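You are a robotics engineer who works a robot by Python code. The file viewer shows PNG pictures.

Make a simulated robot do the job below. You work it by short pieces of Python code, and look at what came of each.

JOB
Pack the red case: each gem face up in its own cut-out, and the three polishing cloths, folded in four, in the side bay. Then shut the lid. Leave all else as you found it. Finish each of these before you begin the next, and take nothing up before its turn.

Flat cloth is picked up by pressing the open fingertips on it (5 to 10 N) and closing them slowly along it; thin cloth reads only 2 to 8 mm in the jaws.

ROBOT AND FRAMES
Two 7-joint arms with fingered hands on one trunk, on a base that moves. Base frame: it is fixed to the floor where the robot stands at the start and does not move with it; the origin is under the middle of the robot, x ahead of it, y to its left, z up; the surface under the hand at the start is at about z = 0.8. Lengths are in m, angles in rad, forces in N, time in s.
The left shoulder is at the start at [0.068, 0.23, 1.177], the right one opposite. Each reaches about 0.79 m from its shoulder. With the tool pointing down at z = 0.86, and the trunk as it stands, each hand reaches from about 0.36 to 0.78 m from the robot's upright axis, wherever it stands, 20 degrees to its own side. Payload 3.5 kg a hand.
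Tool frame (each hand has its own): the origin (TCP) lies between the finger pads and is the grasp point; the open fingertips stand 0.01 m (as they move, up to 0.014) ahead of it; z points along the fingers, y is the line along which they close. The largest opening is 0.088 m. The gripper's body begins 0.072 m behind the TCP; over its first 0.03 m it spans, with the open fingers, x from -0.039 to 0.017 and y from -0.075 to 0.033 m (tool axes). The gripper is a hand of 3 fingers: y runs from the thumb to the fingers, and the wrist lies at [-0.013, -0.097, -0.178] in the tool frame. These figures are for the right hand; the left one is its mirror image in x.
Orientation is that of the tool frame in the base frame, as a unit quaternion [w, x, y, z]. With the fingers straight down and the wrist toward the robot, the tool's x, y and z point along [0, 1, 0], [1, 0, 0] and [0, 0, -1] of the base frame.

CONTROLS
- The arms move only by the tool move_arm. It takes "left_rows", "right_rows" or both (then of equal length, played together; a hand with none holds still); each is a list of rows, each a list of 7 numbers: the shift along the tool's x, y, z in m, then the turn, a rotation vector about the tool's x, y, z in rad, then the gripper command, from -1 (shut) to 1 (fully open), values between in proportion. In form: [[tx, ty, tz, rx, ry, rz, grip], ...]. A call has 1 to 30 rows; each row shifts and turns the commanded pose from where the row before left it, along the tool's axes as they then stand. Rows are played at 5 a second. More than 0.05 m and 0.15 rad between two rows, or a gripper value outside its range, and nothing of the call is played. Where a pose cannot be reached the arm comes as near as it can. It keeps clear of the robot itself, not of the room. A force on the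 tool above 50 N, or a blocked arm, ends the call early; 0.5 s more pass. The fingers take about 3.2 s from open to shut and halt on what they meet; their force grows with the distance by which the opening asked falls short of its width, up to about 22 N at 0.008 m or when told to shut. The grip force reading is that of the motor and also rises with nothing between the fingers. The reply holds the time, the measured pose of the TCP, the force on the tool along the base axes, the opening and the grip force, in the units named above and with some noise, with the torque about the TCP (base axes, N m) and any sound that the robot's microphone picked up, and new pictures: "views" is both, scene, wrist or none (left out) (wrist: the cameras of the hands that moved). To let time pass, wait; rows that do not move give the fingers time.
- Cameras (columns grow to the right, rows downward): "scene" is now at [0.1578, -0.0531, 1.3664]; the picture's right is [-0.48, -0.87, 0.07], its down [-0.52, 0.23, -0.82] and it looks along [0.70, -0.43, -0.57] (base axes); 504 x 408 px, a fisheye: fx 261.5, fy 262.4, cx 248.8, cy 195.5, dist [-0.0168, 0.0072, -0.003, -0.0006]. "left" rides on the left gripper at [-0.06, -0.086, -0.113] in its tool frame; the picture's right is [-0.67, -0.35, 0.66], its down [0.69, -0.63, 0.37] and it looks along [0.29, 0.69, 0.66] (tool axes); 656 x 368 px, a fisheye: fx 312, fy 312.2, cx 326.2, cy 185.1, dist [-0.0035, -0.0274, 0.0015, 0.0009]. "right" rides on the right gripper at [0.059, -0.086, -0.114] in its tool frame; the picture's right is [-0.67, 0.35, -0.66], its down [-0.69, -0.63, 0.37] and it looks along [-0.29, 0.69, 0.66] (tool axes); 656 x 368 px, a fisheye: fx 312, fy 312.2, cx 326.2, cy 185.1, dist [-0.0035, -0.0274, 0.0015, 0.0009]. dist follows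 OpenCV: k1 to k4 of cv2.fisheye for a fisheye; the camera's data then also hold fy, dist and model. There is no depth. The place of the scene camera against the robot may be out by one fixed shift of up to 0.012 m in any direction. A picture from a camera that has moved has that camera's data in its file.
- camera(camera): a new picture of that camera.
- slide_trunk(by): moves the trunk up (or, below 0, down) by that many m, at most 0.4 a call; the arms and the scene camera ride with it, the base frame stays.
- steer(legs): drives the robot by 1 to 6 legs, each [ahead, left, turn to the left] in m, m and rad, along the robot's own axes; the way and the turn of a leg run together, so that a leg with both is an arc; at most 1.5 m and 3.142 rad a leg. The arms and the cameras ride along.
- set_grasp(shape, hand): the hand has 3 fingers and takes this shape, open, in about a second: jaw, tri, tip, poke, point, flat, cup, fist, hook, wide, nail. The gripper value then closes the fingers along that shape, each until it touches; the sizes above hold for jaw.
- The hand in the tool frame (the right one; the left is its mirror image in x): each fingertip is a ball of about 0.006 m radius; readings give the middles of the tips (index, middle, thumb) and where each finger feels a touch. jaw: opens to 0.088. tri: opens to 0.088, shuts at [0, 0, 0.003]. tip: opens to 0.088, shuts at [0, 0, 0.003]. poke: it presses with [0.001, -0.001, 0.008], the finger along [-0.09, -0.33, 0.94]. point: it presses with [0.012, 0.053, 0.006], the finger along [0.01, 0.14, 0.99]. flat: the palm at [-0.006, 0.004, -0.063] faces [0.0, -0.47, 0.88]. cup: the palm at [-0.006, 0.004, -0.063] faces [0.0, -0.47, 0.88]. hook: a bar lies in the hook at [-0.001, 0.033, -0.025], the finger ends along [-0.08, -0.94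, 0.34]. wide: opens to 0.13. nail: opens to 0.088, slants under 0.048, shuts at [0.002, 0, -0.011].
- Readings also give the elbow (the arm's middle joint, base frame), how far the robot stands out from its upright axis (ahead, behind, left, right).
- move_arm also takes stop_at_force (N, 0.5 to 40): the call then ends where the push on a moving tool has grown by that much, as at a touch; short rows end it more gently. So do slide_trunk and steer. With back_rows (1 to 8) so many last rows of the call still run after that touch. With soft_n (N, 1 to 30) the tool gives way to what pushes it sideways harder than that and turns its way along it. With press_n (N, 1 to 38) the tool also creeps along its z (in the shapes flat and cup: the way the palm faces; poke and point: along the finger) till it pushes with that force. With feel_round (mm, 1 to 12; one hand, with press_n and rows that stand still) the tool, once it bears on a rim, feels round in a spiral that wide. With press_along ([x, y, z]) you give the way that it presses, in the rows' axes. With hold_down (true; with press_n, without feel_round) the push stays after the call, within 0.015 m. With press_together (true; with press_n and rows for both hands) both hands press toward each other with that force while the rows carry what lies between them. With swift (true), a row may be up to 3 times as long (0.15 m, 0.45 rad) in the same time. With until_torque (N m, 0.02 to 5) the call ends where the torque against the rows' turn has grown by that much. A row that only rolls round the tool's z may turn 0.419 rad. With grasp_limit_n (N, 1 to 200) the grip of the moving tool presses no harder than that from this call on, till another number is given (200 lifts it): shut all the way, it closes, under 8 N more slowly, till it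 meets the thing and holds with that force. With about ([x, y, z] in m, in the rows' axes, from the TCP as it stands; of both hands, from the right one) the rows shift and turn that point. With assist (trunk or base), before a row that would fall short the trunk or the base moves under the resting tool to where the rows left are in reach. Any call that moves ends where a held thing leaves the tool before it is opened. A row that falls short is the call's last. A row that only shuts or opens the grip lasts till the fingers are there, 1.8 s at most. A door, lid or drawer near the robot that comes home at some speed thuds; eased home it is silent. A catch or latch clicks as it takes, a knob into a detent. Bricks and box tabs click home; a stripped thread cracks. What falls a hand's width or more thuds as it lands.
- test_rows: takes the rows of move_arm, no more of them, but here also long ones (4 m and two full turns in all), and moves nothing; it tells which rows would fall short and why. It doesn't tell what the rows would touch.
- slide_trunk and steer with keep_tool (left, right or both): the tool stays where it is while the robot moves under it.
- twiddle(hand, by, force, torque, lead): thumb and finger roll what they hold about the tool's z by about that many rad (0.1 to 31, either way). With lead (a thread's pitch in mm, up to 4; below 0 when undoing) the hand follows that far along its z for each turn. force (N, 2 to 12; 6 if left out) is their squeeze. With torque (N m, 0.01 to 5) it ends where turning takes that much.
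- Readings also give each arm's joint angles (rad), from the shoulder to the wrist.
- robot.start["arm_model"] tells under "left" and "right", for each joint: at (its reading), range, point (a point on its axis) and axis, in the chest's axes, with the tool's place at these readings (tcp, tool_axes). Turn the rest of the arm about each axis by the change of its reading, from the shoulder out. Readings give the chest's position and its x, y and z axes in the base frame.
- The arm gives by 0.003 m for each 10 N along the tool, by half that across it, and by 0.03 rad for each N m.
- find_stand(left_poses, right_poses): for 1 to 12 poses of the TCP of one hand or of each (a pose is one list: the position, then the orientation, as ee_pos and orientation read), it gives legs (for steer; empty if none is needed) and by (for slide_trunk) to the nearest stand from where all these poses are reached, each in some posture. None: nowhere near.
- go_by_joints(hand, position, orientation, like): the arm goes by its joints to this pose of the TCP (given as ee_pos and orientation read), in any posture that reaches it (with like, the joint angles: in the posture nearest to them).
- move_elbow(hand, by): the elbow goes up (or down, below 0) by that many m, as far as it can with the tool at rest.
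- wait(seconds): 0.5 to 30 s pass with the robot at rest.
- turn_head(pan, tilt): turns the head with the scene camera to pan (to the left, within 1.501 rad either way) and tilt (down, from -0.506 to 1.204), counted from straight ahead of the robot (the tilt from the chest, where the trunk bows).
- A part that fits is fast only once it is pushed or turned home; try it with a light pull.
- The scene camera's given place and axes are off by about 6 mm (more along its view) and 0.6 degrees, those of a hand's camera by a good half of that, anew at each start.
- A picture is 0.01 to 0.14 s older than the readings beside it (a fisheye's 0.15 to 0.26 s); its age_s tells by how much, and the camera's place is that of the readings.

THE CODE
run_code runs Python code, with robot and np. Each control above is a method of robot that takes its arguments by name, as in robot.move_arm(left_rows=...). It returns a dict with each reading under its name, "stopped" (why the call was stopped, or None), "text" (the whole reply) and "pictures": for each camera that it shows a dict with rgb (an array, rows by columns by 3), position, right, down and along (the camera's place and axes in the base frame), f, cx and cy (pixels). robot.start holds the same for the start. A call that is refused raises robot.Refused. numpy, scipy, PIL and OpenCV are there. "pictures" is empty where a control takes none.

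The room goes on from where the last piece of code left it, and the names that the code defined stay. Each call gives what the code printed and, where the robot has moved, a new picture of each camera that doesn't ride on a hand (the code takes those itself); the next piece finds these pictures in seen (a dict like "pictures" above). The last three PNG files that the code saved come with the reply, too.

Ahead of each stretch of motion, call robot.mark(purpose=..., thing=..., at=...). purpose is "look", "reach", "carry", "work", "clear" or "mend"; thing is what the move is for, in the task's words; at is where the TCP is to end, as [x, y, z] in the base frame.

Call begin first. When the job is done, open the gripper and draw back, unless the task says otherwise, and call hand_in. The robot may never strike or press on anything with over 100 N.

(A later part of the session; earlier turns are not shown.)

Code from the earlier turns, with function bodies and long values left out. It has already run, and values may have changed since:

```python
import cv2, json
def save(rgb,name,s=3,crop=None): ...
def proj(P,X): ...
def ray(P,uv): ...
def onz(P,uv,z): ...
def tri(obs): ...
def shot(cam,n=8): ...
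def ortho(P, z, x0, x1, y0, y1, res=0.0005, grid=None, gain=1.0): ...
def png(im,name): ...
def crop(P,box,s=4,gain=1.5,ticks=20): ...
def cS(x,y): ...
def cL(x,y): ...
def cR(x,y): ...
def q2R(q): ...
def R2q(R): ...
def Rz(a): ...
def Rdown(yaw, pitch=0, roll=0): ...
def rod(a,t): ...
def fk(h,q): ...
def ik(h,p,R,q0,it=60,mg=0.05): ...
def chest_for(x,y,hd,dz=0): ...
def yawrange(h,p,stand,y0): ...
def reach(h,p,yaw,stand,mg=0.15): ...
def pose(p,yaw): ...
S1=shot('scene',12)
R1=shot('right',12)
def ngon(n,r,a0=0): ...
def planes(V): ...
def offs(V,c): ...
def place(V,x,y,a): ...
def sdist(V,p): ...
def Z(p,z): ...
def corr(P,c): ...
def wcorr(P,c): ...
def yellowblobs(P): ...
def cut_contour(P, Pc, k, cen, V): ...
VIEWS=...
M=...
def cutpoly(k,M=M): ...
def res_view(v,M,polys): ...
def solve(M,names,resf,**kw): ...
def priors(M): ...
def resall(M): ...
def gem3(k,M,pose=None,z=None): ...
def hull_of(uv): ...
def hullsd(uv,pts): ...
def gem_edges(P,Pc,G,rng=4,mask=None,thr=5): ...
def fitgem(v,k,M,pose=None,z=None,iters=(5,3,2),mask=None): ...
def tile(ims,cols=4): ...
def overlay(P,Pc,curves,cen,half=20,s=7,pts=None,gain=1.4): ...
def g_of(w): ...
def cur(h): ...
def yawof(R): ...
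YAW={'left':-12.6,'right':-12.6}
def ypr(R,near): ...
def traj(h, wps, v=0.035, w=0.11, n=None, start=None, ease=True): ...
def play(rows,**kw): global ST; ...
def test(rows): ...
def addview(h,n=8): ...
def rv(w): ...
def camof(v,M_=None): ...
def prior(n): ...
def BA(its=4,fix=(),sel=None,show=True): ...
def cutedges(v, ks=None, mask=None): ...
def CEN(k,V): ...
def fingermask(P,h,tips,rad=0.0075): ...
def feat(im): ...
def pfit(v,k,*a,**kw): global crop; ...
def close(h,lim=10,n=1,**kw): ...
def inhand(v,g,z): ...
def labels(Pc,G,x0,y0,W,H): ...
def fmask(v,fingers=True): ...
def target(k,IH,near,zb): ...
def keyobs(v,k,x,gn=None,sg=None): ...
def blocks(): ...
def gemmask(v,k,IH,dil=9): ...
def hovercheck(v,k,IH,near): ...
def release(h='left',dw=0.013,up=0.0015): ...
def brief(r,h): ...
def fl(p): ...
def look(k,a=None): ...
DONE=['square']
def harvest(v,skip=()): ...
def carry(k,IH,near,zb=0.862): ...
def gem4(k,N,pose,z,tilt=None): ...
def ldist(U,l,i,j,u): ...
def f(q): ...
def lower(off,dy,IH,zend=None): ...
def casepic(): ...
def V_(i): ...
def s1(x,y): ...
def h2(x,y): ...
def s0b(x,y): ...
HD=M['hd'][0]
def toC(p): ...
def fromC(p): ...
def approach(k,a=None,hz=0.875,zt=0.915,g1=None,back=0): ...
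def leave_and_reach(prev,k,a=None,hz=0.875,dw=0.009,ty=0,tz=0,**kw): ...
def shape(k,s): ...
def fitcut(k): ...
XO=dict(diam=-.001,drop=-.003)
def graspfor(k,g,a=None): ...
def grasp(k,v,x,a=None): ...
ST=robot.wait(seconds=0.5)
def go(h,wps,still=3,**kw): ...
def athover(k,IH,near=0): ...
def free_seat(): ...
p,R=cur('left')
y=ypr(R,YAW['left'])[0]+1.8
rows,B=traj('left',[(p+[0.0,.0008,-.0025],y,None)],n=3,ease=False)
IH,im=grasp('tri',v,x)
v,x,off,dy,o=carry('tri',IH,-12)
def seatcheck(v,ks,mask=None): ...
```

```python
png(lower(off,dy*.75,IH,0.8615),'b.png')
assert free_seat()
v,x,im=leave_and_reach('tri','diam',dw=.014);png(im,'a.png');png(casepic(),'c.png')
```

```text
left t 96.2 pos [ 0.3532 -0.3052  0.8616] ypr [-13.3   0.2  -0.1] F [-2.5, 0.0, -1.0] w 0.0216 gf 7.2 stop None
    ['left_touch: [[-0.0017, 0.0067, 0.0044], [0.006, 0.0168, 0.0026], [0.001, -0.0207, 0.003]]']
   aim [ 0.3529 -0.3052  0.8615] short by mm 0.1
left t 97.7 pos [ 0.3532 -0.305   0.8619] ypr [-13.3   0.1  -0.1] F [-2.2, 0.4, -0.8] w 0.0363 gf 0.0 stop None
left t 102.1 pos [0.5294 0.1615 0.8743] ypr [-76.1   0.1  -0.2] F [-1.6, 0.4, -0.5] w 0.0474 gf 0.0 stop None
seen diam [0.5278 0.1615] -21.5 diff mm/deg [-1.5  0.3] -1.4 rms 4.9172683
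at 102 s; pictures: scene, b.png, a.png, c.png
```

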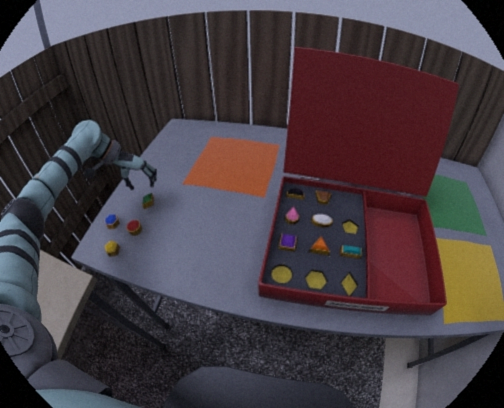

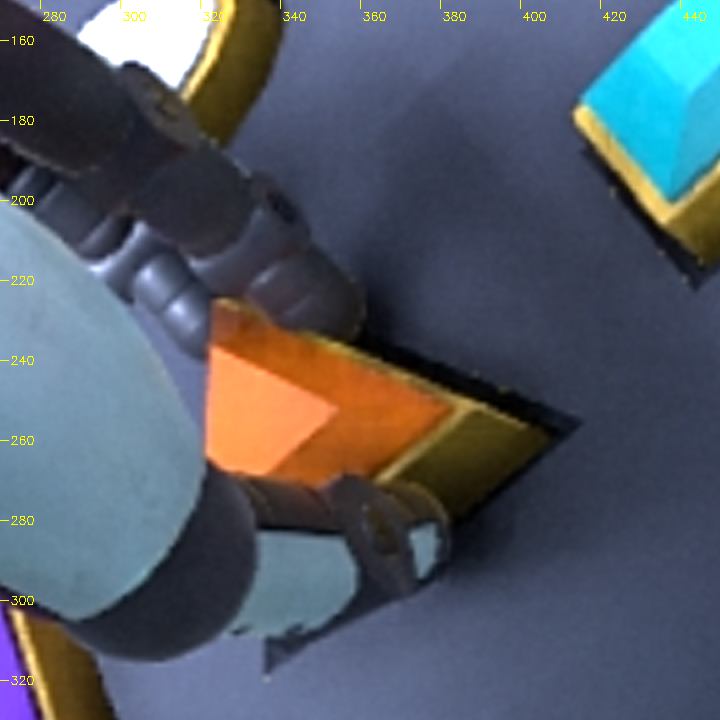

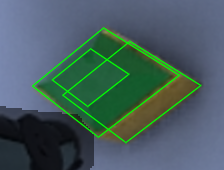

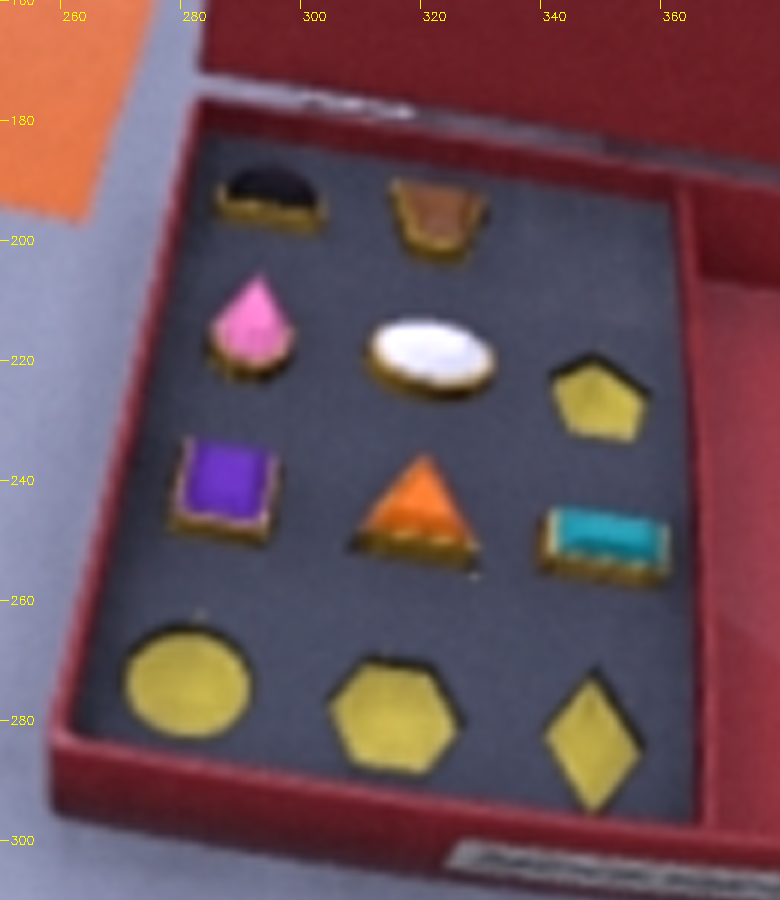

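```python
IH,im=grasp('diam',v,x);png(cv2.resize(im,None,fx=2,fy=2),'a.png')
assert 0.018<ST['left_grip_width']<0.034
v,x,off,dy,o=carry('diam',IH,-70);png(o,'b.png');print(ST['left_fingertips'],inhand(v,x,x[3]))
o=seatcheck(v,DONE)
if o is not None:png(o,'c.png')
```

```text
also circ [-0.5 -0.1] 0.0
left t 103.4 pos [0.5292 0.1613 0.8202] ypr [-77.5   0.1   0. ] F [-2.2, -0.3, 0.6] w 0.0407 gf 0.1 stop None
left t 104.7 pos [0.5288 0.1612 0.8198] ypr [-77.5   0.1   0. ] F [-1.4, -0.3, 0.6] w 0.0265 gf 10.1 stop None
    ['left_touch: [[-0.0052, 0.0153, 0.0025], [0.009, 0.015, 0.0028], [-0.0001, -0.0156, 0.0014]]']
   tips [[-0.0048, 0.0181, 0.0024], [0.0091, 0.019, 0.0035], [0.0001, -0.0194, 0.0018]]
   expected w 0.026400000000000003
   in hand {'p': array([-0.0009, -0.0006,  0.0187]), 'dy': np.float64(56.23549080398985), 'Tz': np.float64(0.8198)} shift on closing [-0.2  0.1] 0.2
left t 109.8 pos [ 0.2562 -0.3565  0.8818] ypr [-68.9  -0.    0.1] F [-0.6, 1.1, -0.6] w 0.0269 gf 10.2 stop None
    ['left_touch: [[-0.0059, 0.0133, 0.0027], [0.0091, 0.0141, 0.0027], [-0.0006, -0.0165, 0.0022]]']
{'hex': 32}
gem moved in hand (mm,deg) [-0.4863 -0.6829] 0.9 to go [0.454 1.529] -0.7 bottom z 0.8629 rms 9.377994
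[[-0.0048, 0.0181, 0.0024], [0.0086, 0.0179, 0.0021], [-0.0006, -0.0196, 0.0015]] {'p': array([-0.0019, -0.0001,  0.0189]), 'dy': np.float64(57.11050064234263)}
at 110 s; pictures: scene, a.png, b.png, c.png
```

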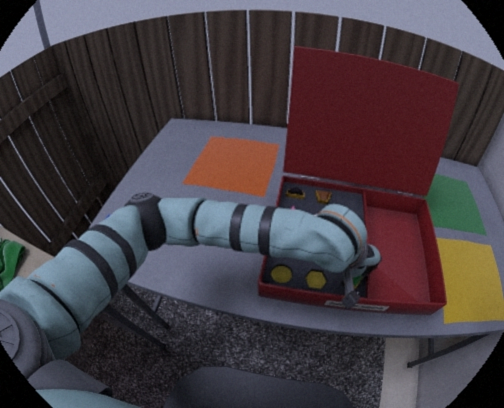

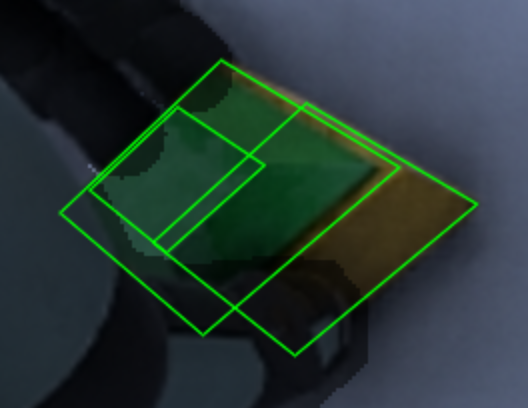

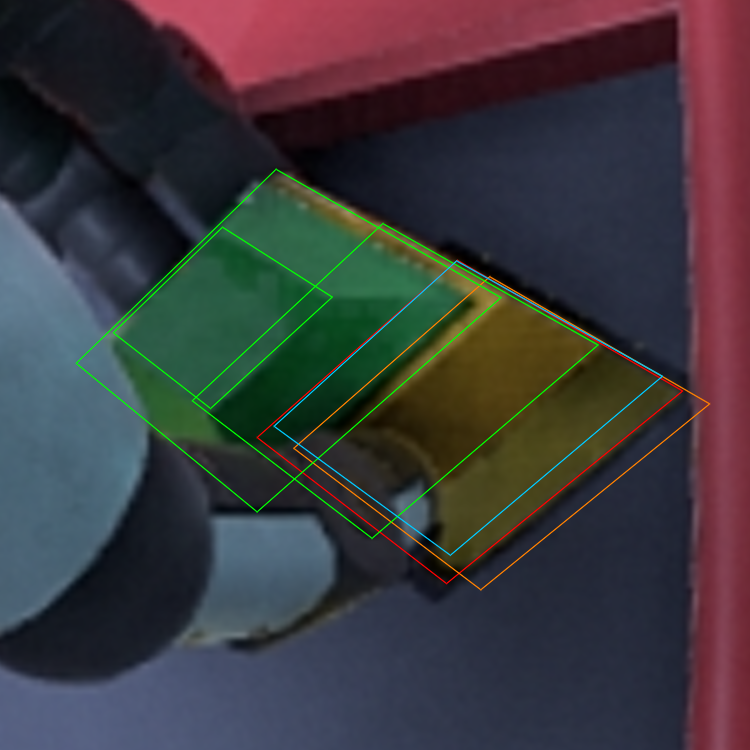

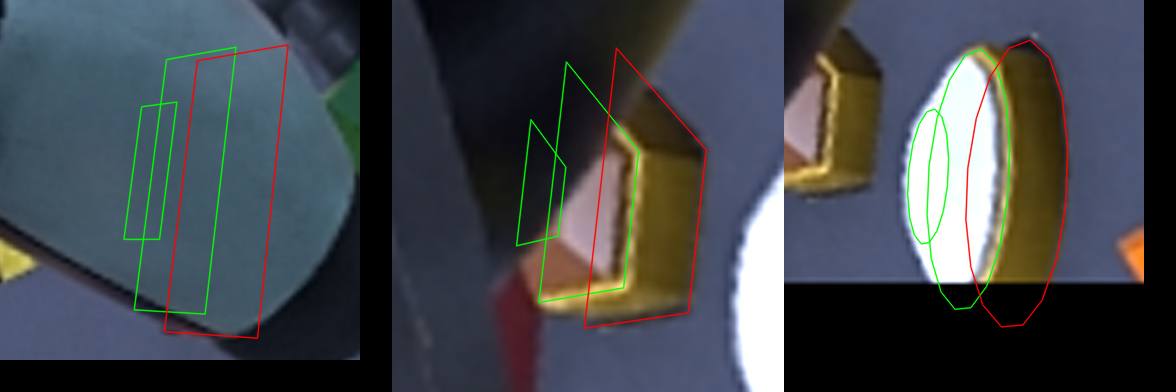

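```python
png(lower(off*.7,dy*.5,IH,0.8617),'b.png')
assert free_seat()
v,x,im=leave_and_reach('diam','pent',dw=.008);png(im,'a.png');png(casepic(),'c.png')
```

```text
left t 111.7 pos [ 0.2566 -0.3556  0.8621] ypr [-68.9  -0.    0.1] F [-2.3, 0.9, -0.2] w 0.0269 gf 10.3 stop None
    ['left_touch: [[-0.0046, 0.0148, 0.0027], [0.0086, 0.0137, 0.0027], [-0.0004, -0.0163, 0.0022]]']
   aim [ 0.2566 -0.3554  0.8617] short by mm 0.4
left t 113.0 pos [ 0.2566 -0.3556  0.8621] ypr [-68.9  -0.    0.1] F [-2.4, 0.8, 0.2] w 0.0345 gf 0.1 stop None
left t 117.9 pos [0.3576 0.2237 0.8726] ypr [-51.9   0.   -0.1] F [-1.1, 0.4, 0.1] w 0.0527 gf 0.0 stop None
seen pent [0.3568 0.2245] 17.4 diff mm/deg [-0.3 -0.2] -3.1 rms 4.812296
at 118 s; pictures: scene, b.png, a.png, c.png
```

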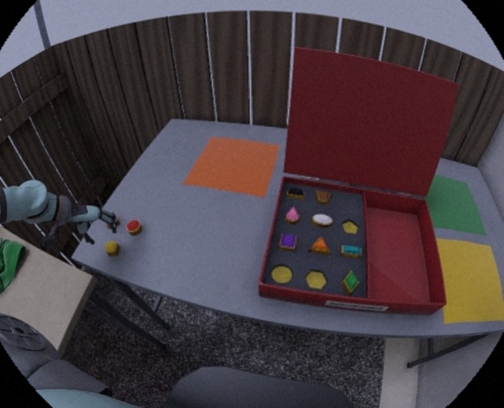

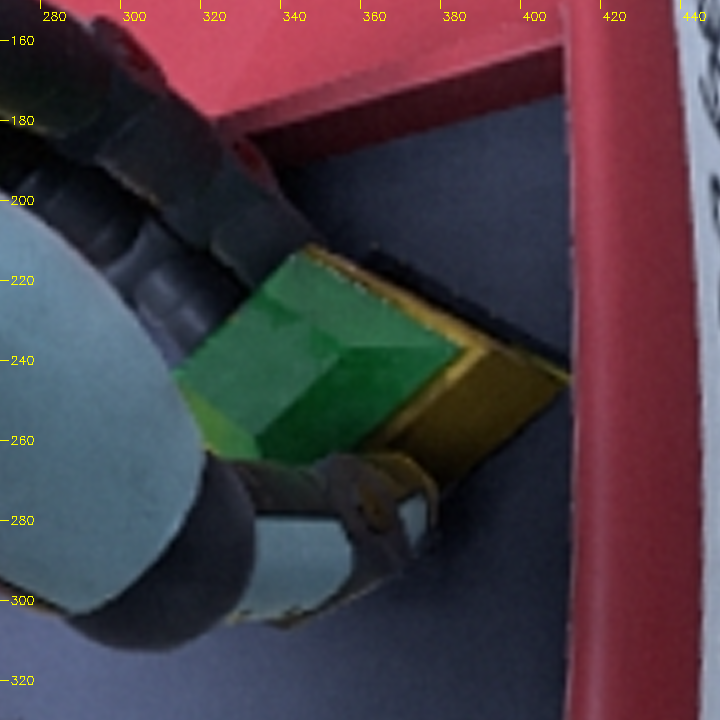

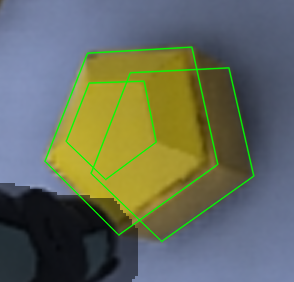

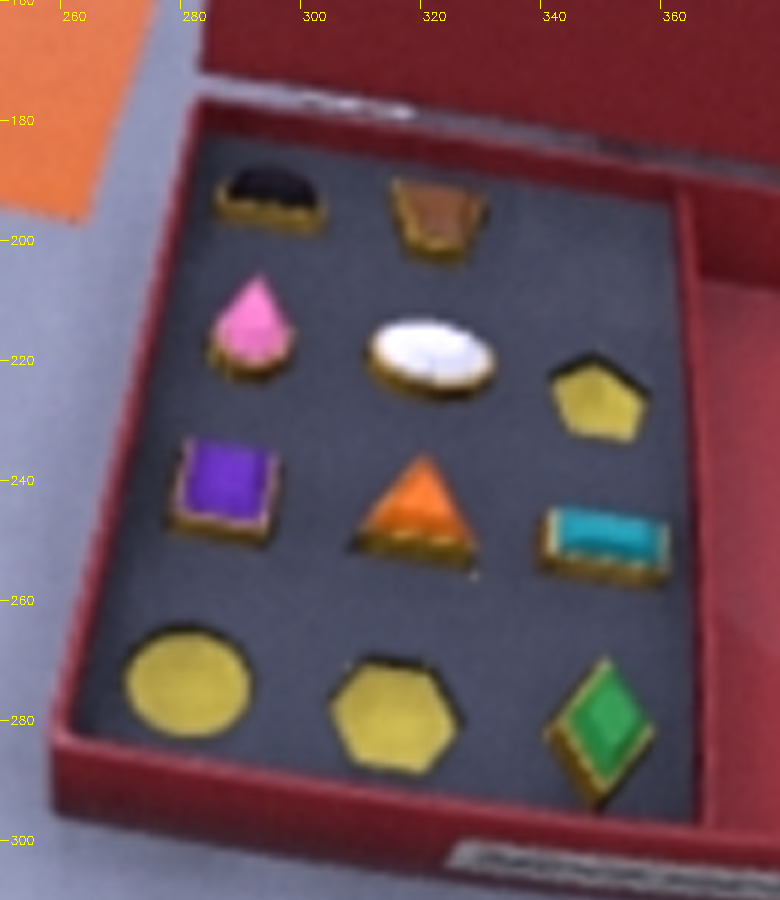

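```python
XO['pent']=.001
IH,im=grasp('pent',v,x);png(cv2.resize(im,None,fx=2,fy=2),'a.png')
assert 0.025<ST['left_grip_width']<0.042
v,x,off,dy,o=carry('pent',IH,-15);png(o,'b.png');print(ST['left_fingertips'],inhand(v,x,x[3]))
o=seatcheck(v,DONE)
if o is not None:png(o,'c.png')
```

```text
left t 119.1 pos [0.3568 0.2233 0.8197] ypr [-54.3  -0.   -0.3] F [-1.4, 0.7, -0.3] w 0.0483 gf 0.1 stop None
left t 120.8 pos [0.3567 0.2232 0.8199] ypr [-54.3  -0.   -0.3] F [-1.3, 0.8, 0.0] w 0.0301 gf 7.6 stop None
    ['left_touch: [[-0.0028, 0.0174, 0.0024], [0.0066, 0.0171, 0.0031], [0.0, -0.0183, 0.0016]]']
   tips [[-0.0056, 0.0207, 0.0035], [0.0099, 0.02, 0.0026], [0.0003, -0.0236, 0.0027]]
   expected w 0.032100000000000004
   in hand {'p': array([ 0.0013, -0.0017,  0.0188]), 'dy': np.float64(73.141950882828), 'Tz': np.float64(0.8199)} shift on closing [-0.1  0.8] 1.5
left t 126.8 pos [ 0.4064 -0.3914  0.881 ] ypr [-13.8  -0.1  -0.1] F [-2.0, -0.5, -0.4] w 0.0283 gf 9.9 stop None
    ['left_touch: [[-0.0028, 0.0173, 0.0029], [0.0073, 0.0169, 0.0033], [-0.0003, -0.0195, 0.003]]']
{}
gem moved in hand (mm,deg) [-0.2303  0.0791] 0.2 to go [0.8172 0.7   ] -0.1 bottom z 0.8622 rms 8.805719
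[[-0.0056, 0.0201, 0.0036], [0.0094, 0.0197, 0.0047], [-0.0002, -0.0228, 0.0032]] {'p': array([ 0.0013, -0.0019,  0.0188]), 'dy': np.float64(73.37402751265554)}
at 127 s; pictures: scene, a.png, b.png, c.png
```

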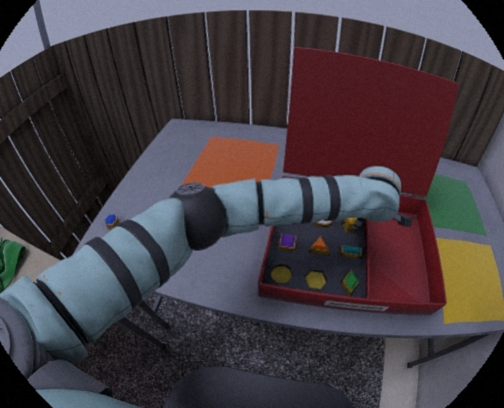

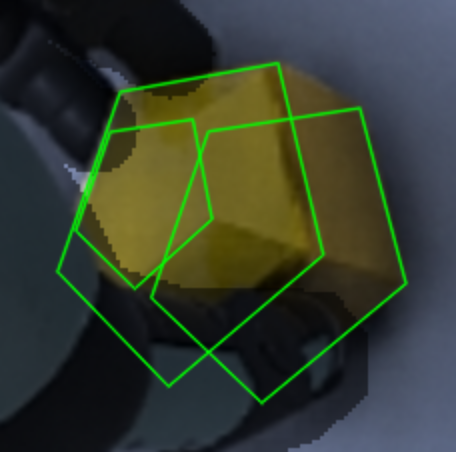

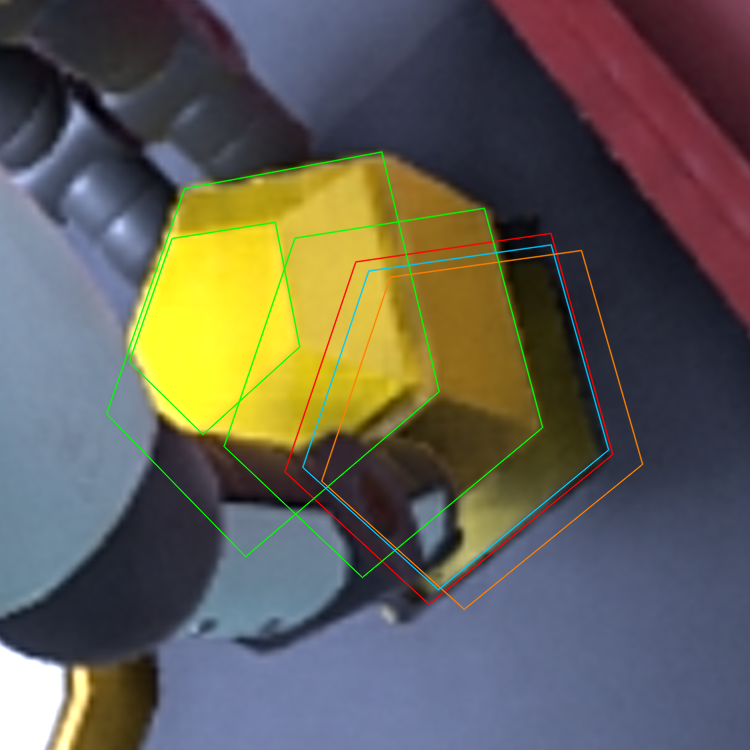

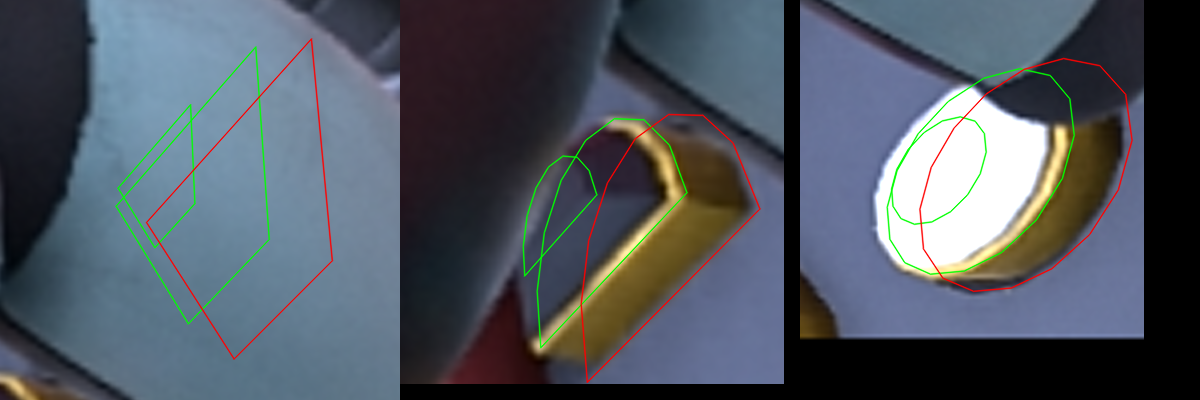

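```python
png(lower(off,dy,IH,0.862),'b.png')
assert free_seat()
v,x,im=leave_and_reach('pent','hex',dw=.011);png(im,'a.png');png(casepic(),'c.png')
```

```text
left t 128.7 pos [ 0.4067 -0.3909  0.8614] ypr [-13.6  -0.1  -0.1] F [-0.9, -0.4, -0.7] w 0.0285 gf 10.4 stop None
    ['left_touch: [[-0.0036, 0.0162, 0.0036], [0.0068, 0.0172, 0.0023], [-0.0001, -0.019, 0.0029]]']
   aim [ 0.4072 -0.3907  0.862 ] short by mm -0.6
left t 130.0 pos [ 0.4073 -0.3909  0.8617] ypr [-13.6  -0.1  -0.1] F [-1.0, 0.0, -0.5] w 0.0386 gf 0.1 stop None
left t 136.1 pos [0.4489 0.2567 0.8776] ypr [-55.9   0.2   0.1] F [0.4, 1.2, -0.7] w 0.0596 gf 0.0 stop None
seen hex [0.4474 0.2578] 3.9 diff mm/deg [-0.  0.] -0.3 rms 5.617304
at 136 s; pictures: scene, b.png, a.png, c.png
```

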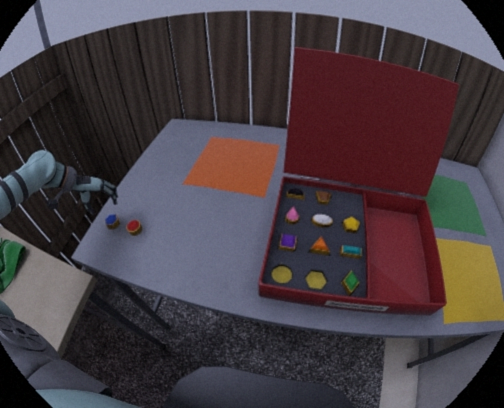

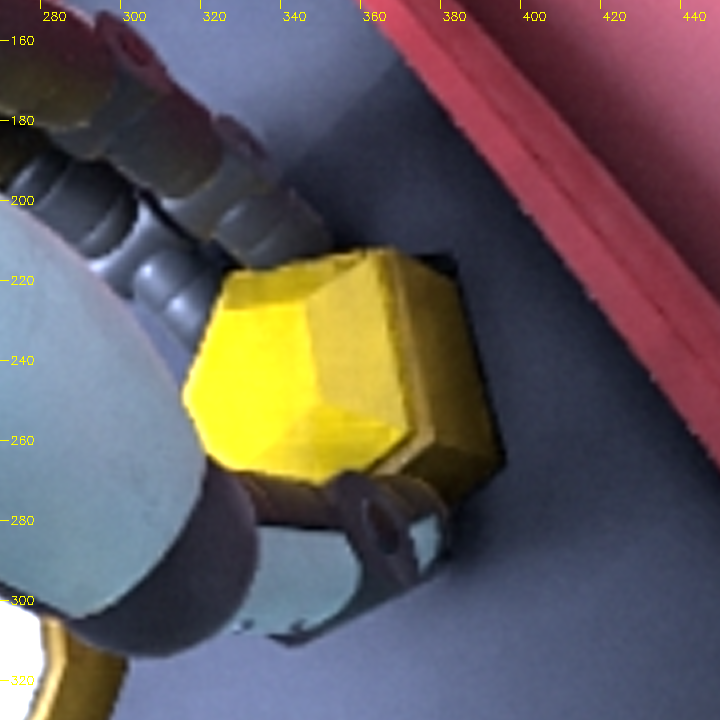

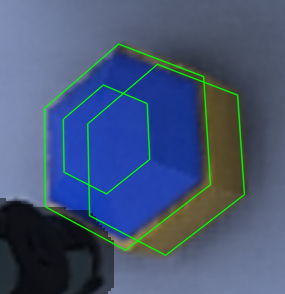

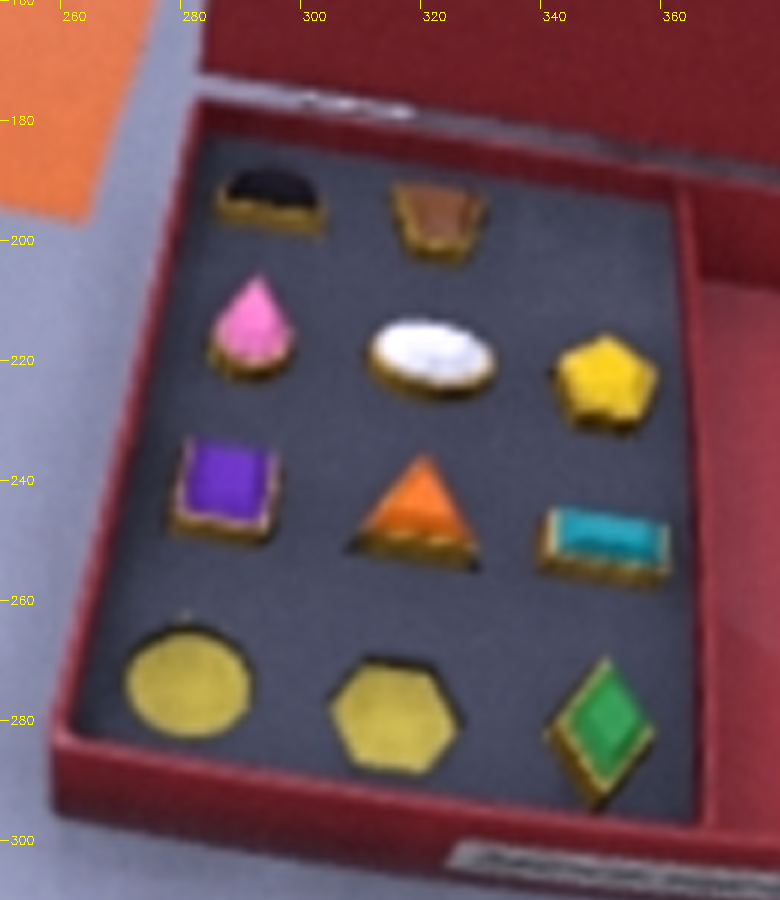

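```python
IH,im=grasp('hex',v,x);png(cv2.resize(im,None,fx=2,fy=2),'a.png')
assert 0.03<ST['left_grip_width']<0.044
v,x,off,dy,o=carry('hex',IH,-72);png(o,'b.png');print(ST['left_fingertips'],inhand(v,x,x[3]))
o=seatcheck(v,DONE)
if o is not None:png(o,'c.png')
```

```text
also circ [-0.4 -0.1] 0.0
left t 137.4 pos [0.4463 0.2563 0.8197] ypr [-55.9   0.2   0.1] F [-0.9, 0.3, 0.9] w 0.0547 gf 0.1 stop None
left t 139.0 pos [0.4469 0.2563 0.8194] ypr [-55.8   0.2   0.1] F [-1.7, 0.6, 0.3] w 0.0347 gf 10.1 stop None
    ['left_touch: [[-0.0049, 0.0195, 0.0036], [0.0092, 0.0177, 0.0032], [0.0007, -0.0202, 0.002]]']
   tips [[-0.0047, 0.0213, 0.0022], [0.0089, 0.0221, 0.0028], [-0.0003, -0.0246, 0.0017]]
   expected w 0.0364
   in hand {'p': array([ 0.001 , -0.0017,  0.0183]), 'dy': np.float64(61.02119129224665), 'Tz': np.float64(0.8194)} shift on closing [-0.8  0.5] 1.3
left t 144.1 pos [ 0.2669 -0.2844  0.882 ] ypr [-73.8  -0.1  -0.2] F [-0.4, 2.2, 0.3] w 0.0343 gf 10.0 stop None
    ['left_touch: [[-0.0051, 0.0185, 0.003], [0.01, 0.0178, 0.0034], [0.0012, -0.0223, 0.0022]]']
{'circ': 24}
gem moved in hand (mm,deg) [0.0063 0.1226] -0.2 to go [ 4.1485 -0.6954] 0.5 bottom z 0.8636 rms 8.531623
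[[-0.0047, 0.0213, 0.0022], [0.0089, 0.0221, 0.0028], [0.0014, -0.0267, 0.0026]] {'p': array([ 0.0008, -0.0018,  0.0184]), 'dy': np.float64(60.77773388402487)}
at 144 s; pictures: scene, a.png, b.png, c.png
```

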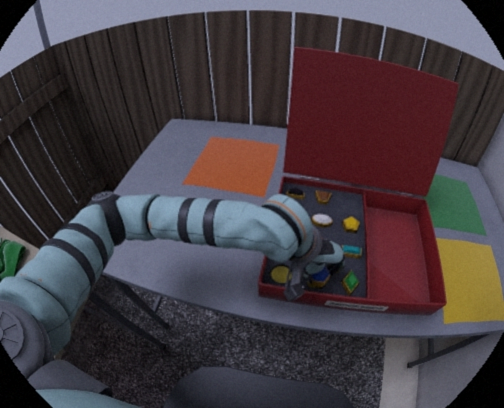

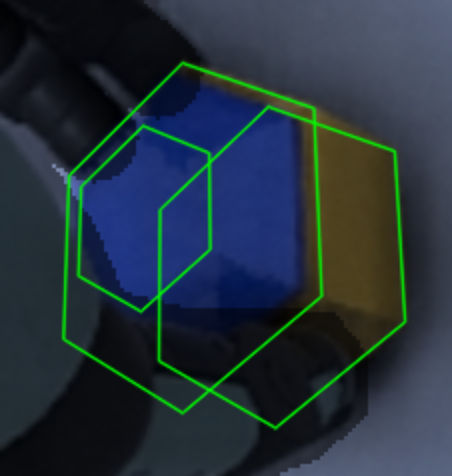

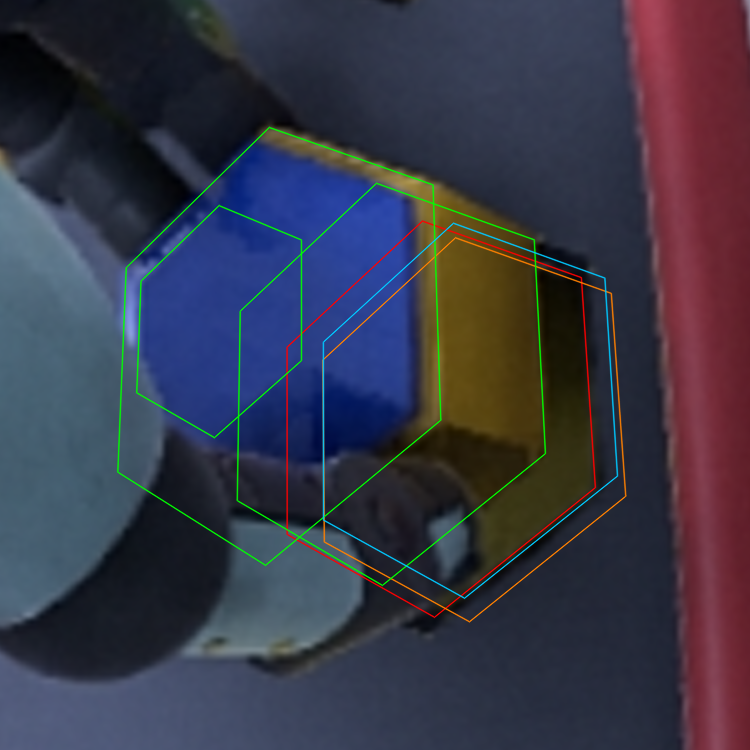

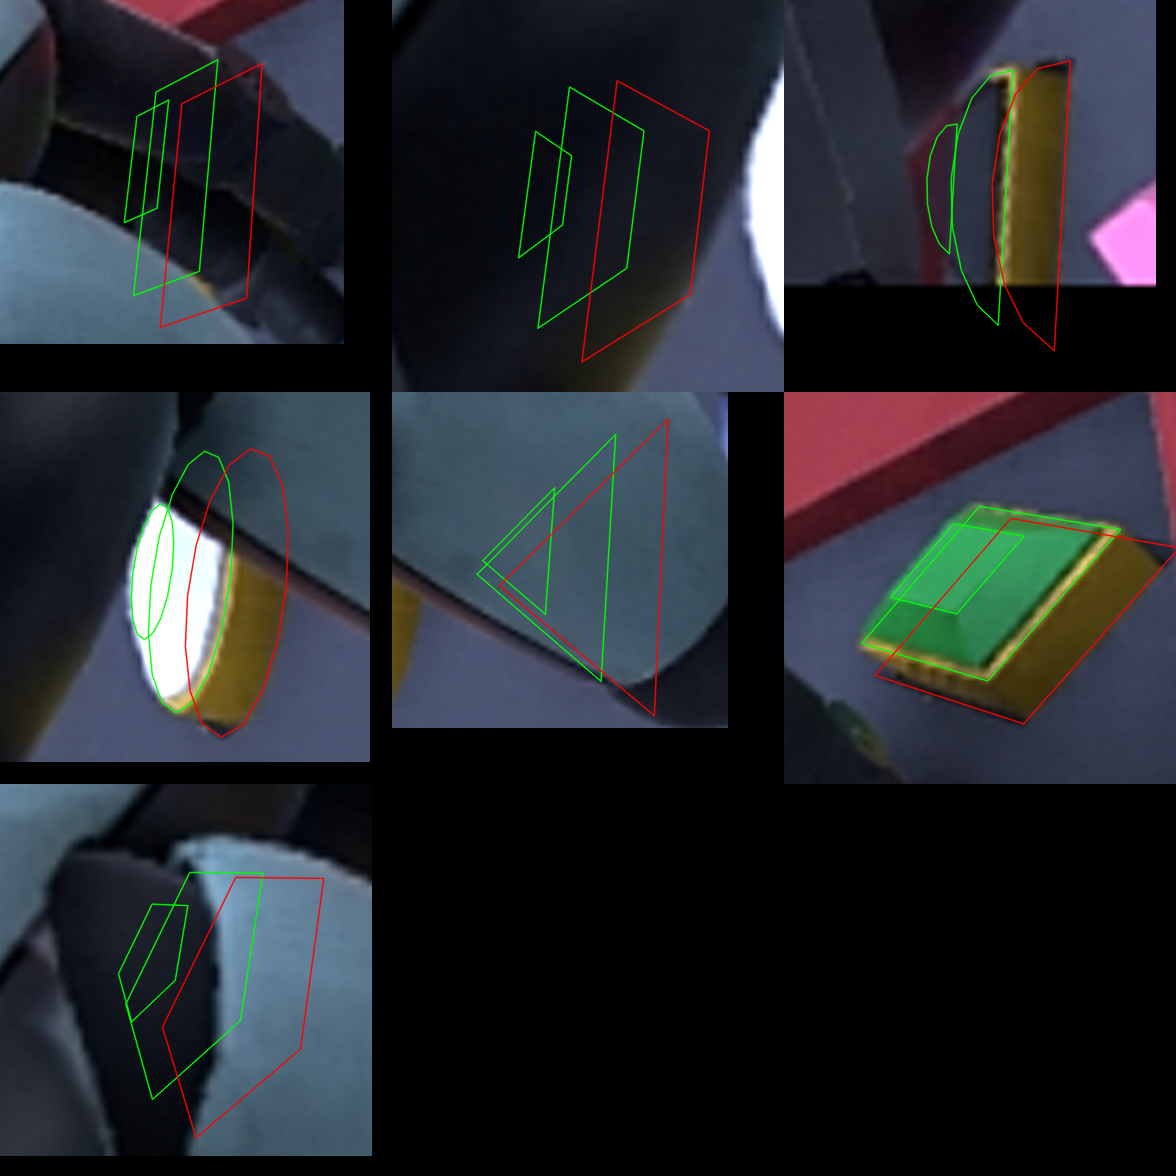

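```python
png(lower(off,dy,IH,0.8615),'b.png')
assert free_seat()
v,x,im=leave_and_reach('hex','circ',dw=.009);png(im,'a.png');png(casepic(),'c.png')
```

```text
left t 146.0 pos [ 0.2709 -0.2853  0.8618] ypr [-73.3  -0.1   0.2] F [-0.4, 0.0, -1.9] w 0.0329 gf 10.1 stop None
    ['left_touch: [[-0.0055, 0.0182, 0.0033], [0.009, 0.018, 0.0029], [0.0, -0.0223, 0.0026]]']
   aim [ 0.271  -0.2851  0.8615] short by mm 0.3
left t 147.1 pos [ 0.2709 -0.2853  0.8619] ypr [-73.3  -0.1   0.2] F [-0.4, -0.1, -1.6] w 0.0421 gf 0.1 stop None
left t 151.4 pos [0.429  0.1765 0.8749] ypr [-57.7   0.   -0.1] F [-1.2, 0.0, -0.1] w 0.0605 gf 0.1 stop None
seen circ [0.4292 0.1765] 0.0 diff mm/deg [-0.4 -0.2] 0.0 rms 5.107202
at 151 s; pictures: scene, b.png, a.png, c.png
```

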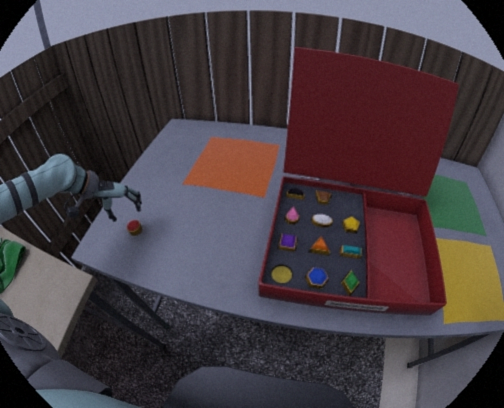

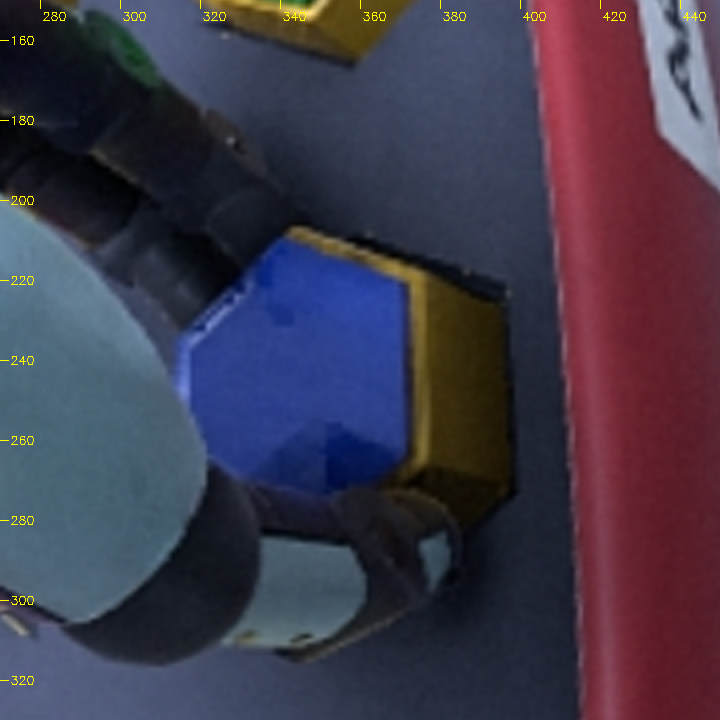

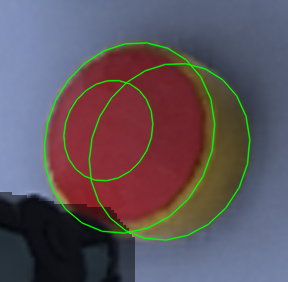

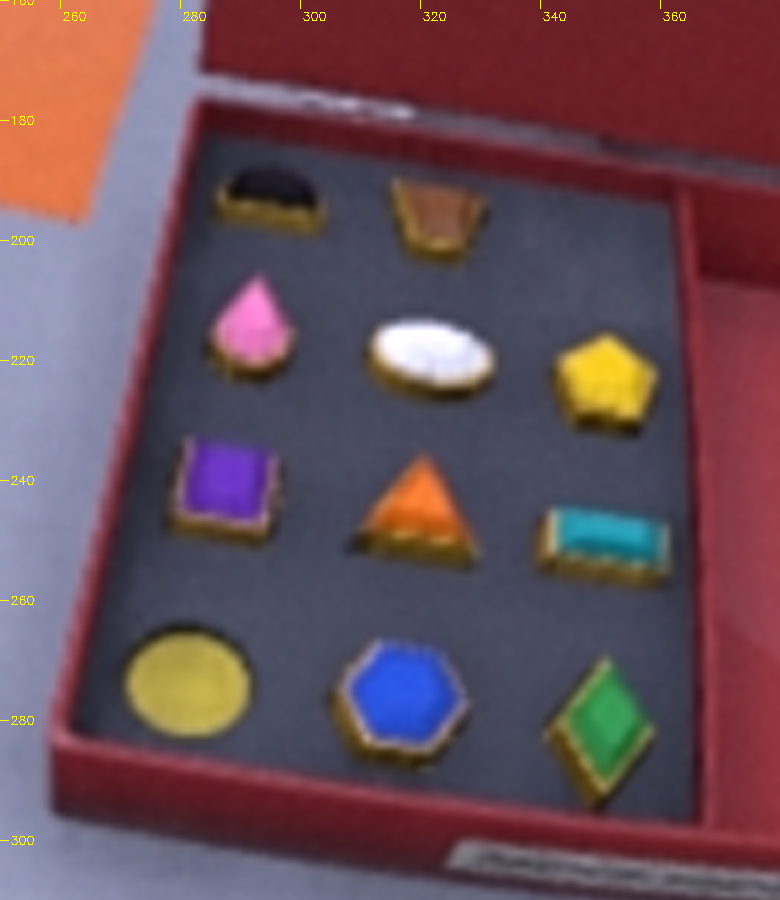

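```python
IH,im=grasp('circ',v,x);png(cv2.resize(im,None,fx=2,fy=2),'a.png')
assert 0.03<ST['left_grip_width']<0.044
v,x,off,dy,o=carry('circ',IH,-57.5);png(o,'b.png');print(ST['left_fingertips'],inhand(v,x,x[3]))
o=seatcheck(v,DONE)
if o is not None:png(o,'c.png')
```

```text
left t 152.7 pos [0.4288 0.1754 0.82  ] ypr [-57.1  -0.2   0.2] F [-0.7, 0.6, 0.7] w 0.0531 gf 0.0 stop None
left t 154.3 pos [0.4287 0.1753 0.82  ] ypr [-57.1  -0.3   0.2] F [-0.7, 0.5, 0.7] w 0.0345 gf 7.2 stop None
    ['left_touch: [[-0.0043, 0.0189, 0.0041], [0.0074, 0.0192, 0.0026], [0.0002, -0.0216, 0.003]]']
   tips [[-0.0052, 0.0228, 0.0038], [0.0091, 0.0234, 0.0036], [0.0005, -0.0263, 0.0031]]
   expected w 0.03670000000000001
   in hand {'p': array([ 0.0015, -0.0011,  0.0189]), 'dy': np.float64(57.11882318273098), 'Tz': np.float64(0.82)} shift on closing [0.1 0.4] 0.0
left t 158.2 pos [ 0.2851 -0.2132  0.88  ] ypr [-57.5   0.3  -0. ] F [0.1, 0.7, 0.1] w 0.0345 gf 7.1 stop None
    ['left_touch: [[-0.0045, 0.0181, 0.0029], [0.0081, 0.0184, 0.0029], [0.0013, -0.0218, 0.0028]]']
{}
gem moved in hand (mm,deg) [0.1    0.2365] 0.0 to go [1.3997 0.4025] 0 bottom z 0.8611 rms 7.9923463
[[-0.0049, 0.0216, 0.0027], [0.0091, 0.0234, 0.0036], [0.0005, -0.0263, 0.0031]] {'p': array([ 0.0017, -0.0013,  0.0189]), 'dy': np.float64(57.11882318273098)}
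at 158 s; pictures: scene, a.png, b.png, c.png
```

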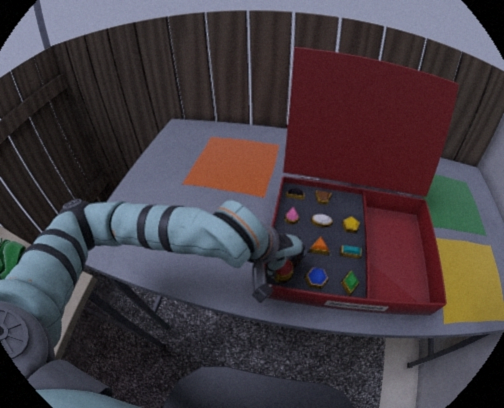

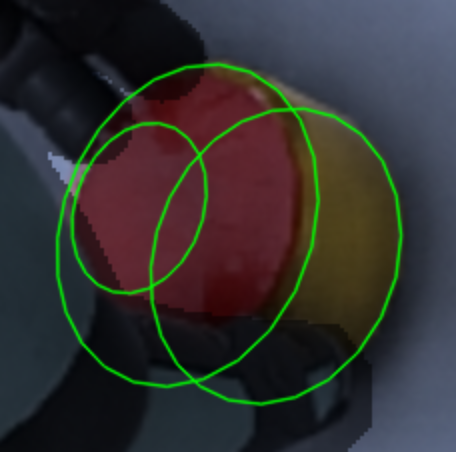

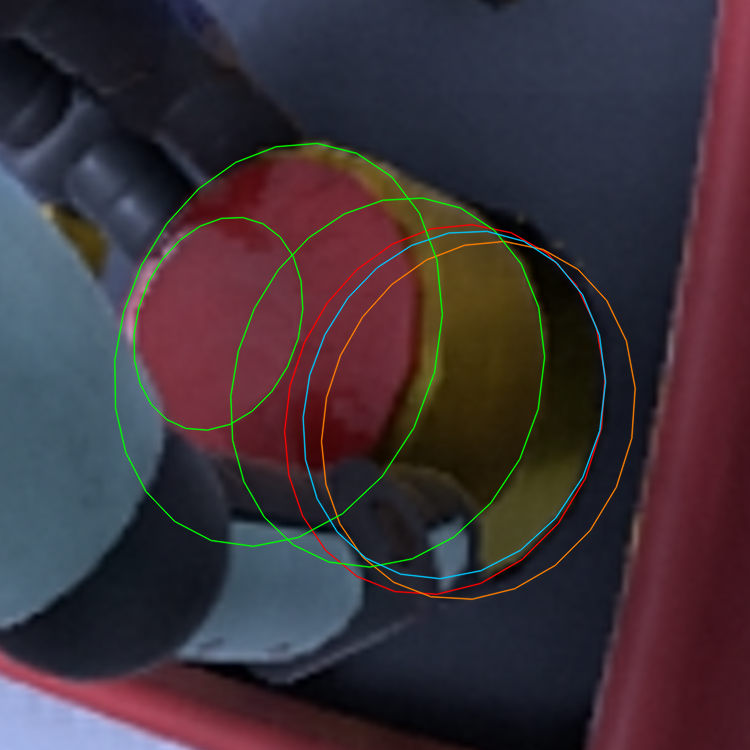

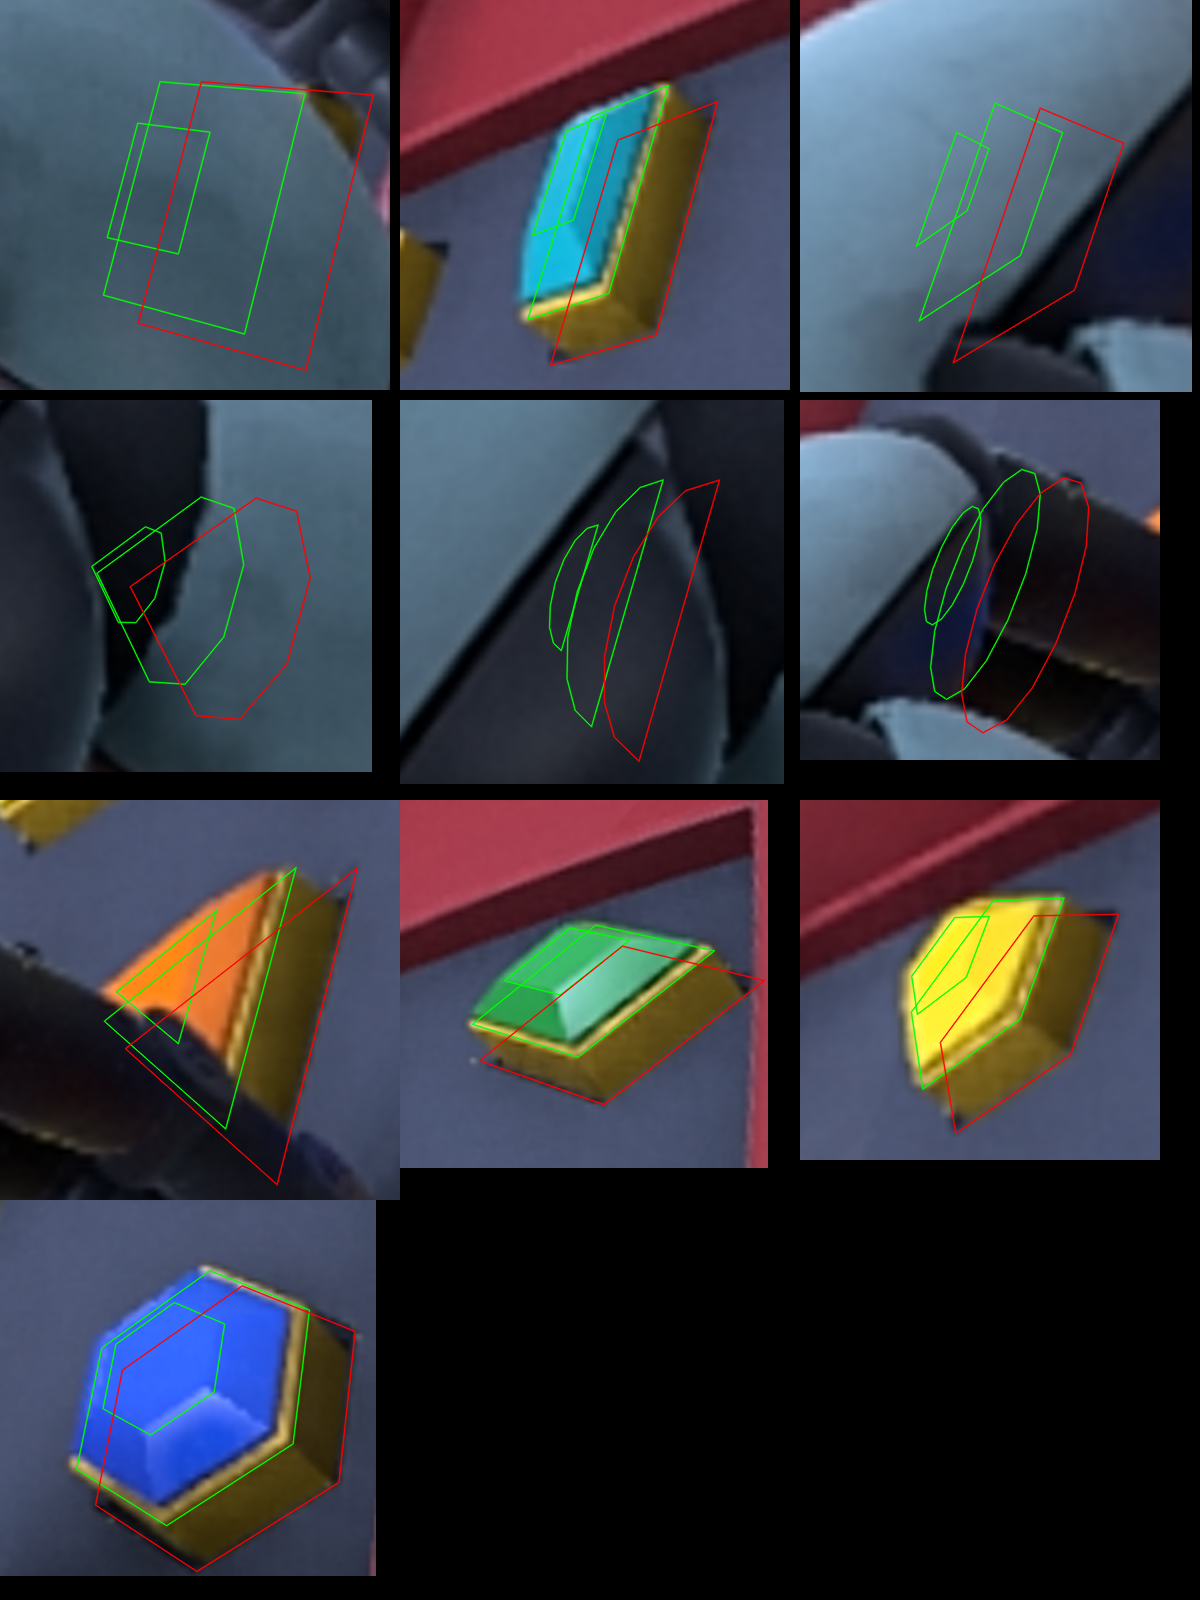

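```python
png(lower(off,0,IH,0.8617),'b.png')
print(free_seat())
def orthoC(P,Pc,z,u0,u1,v0,v1,res=0.001,grid=0.05,gain=1.4):
    Q=dict(Pc);W=Rz(-HD)
    for k in('position','right','down','along'):Q[k]=W@Pc[k]
    Q['rgbf']=P['rgbf'];Q['rgb']=None
    return ortho(Q,z,u0,u1,v0,v1,res,grid,gain)
png(orthoC(R1,camof(VIEWS[5]),0.801,0.1,1.05,-1.1,-0.25),'a.png')
png(orthoC(S1,camof(VIEWS[3]),0.801,0.0,1.1,-1.0,0.7,0.0012),'c.png')
```

```text
left t 159.9 pos [ 0.2864 -0.212   0.8619] ypr [-57.5   0.3  -0. ] F [0.2, 1.5, -0.3] w 0.0345 gf 7.3 stop None
    ['left_touch: [[-0.0048, 0.0174, 0.0034], [0.0079, 0.0177, 0.0031], [0.0013, -0.0222, 0.003]]']
   aim [ 0.2864 -0.2127  0.8617] short by mm 0.2
True
at 160 s; pictures: scene, b.png, a.png, c.png
```

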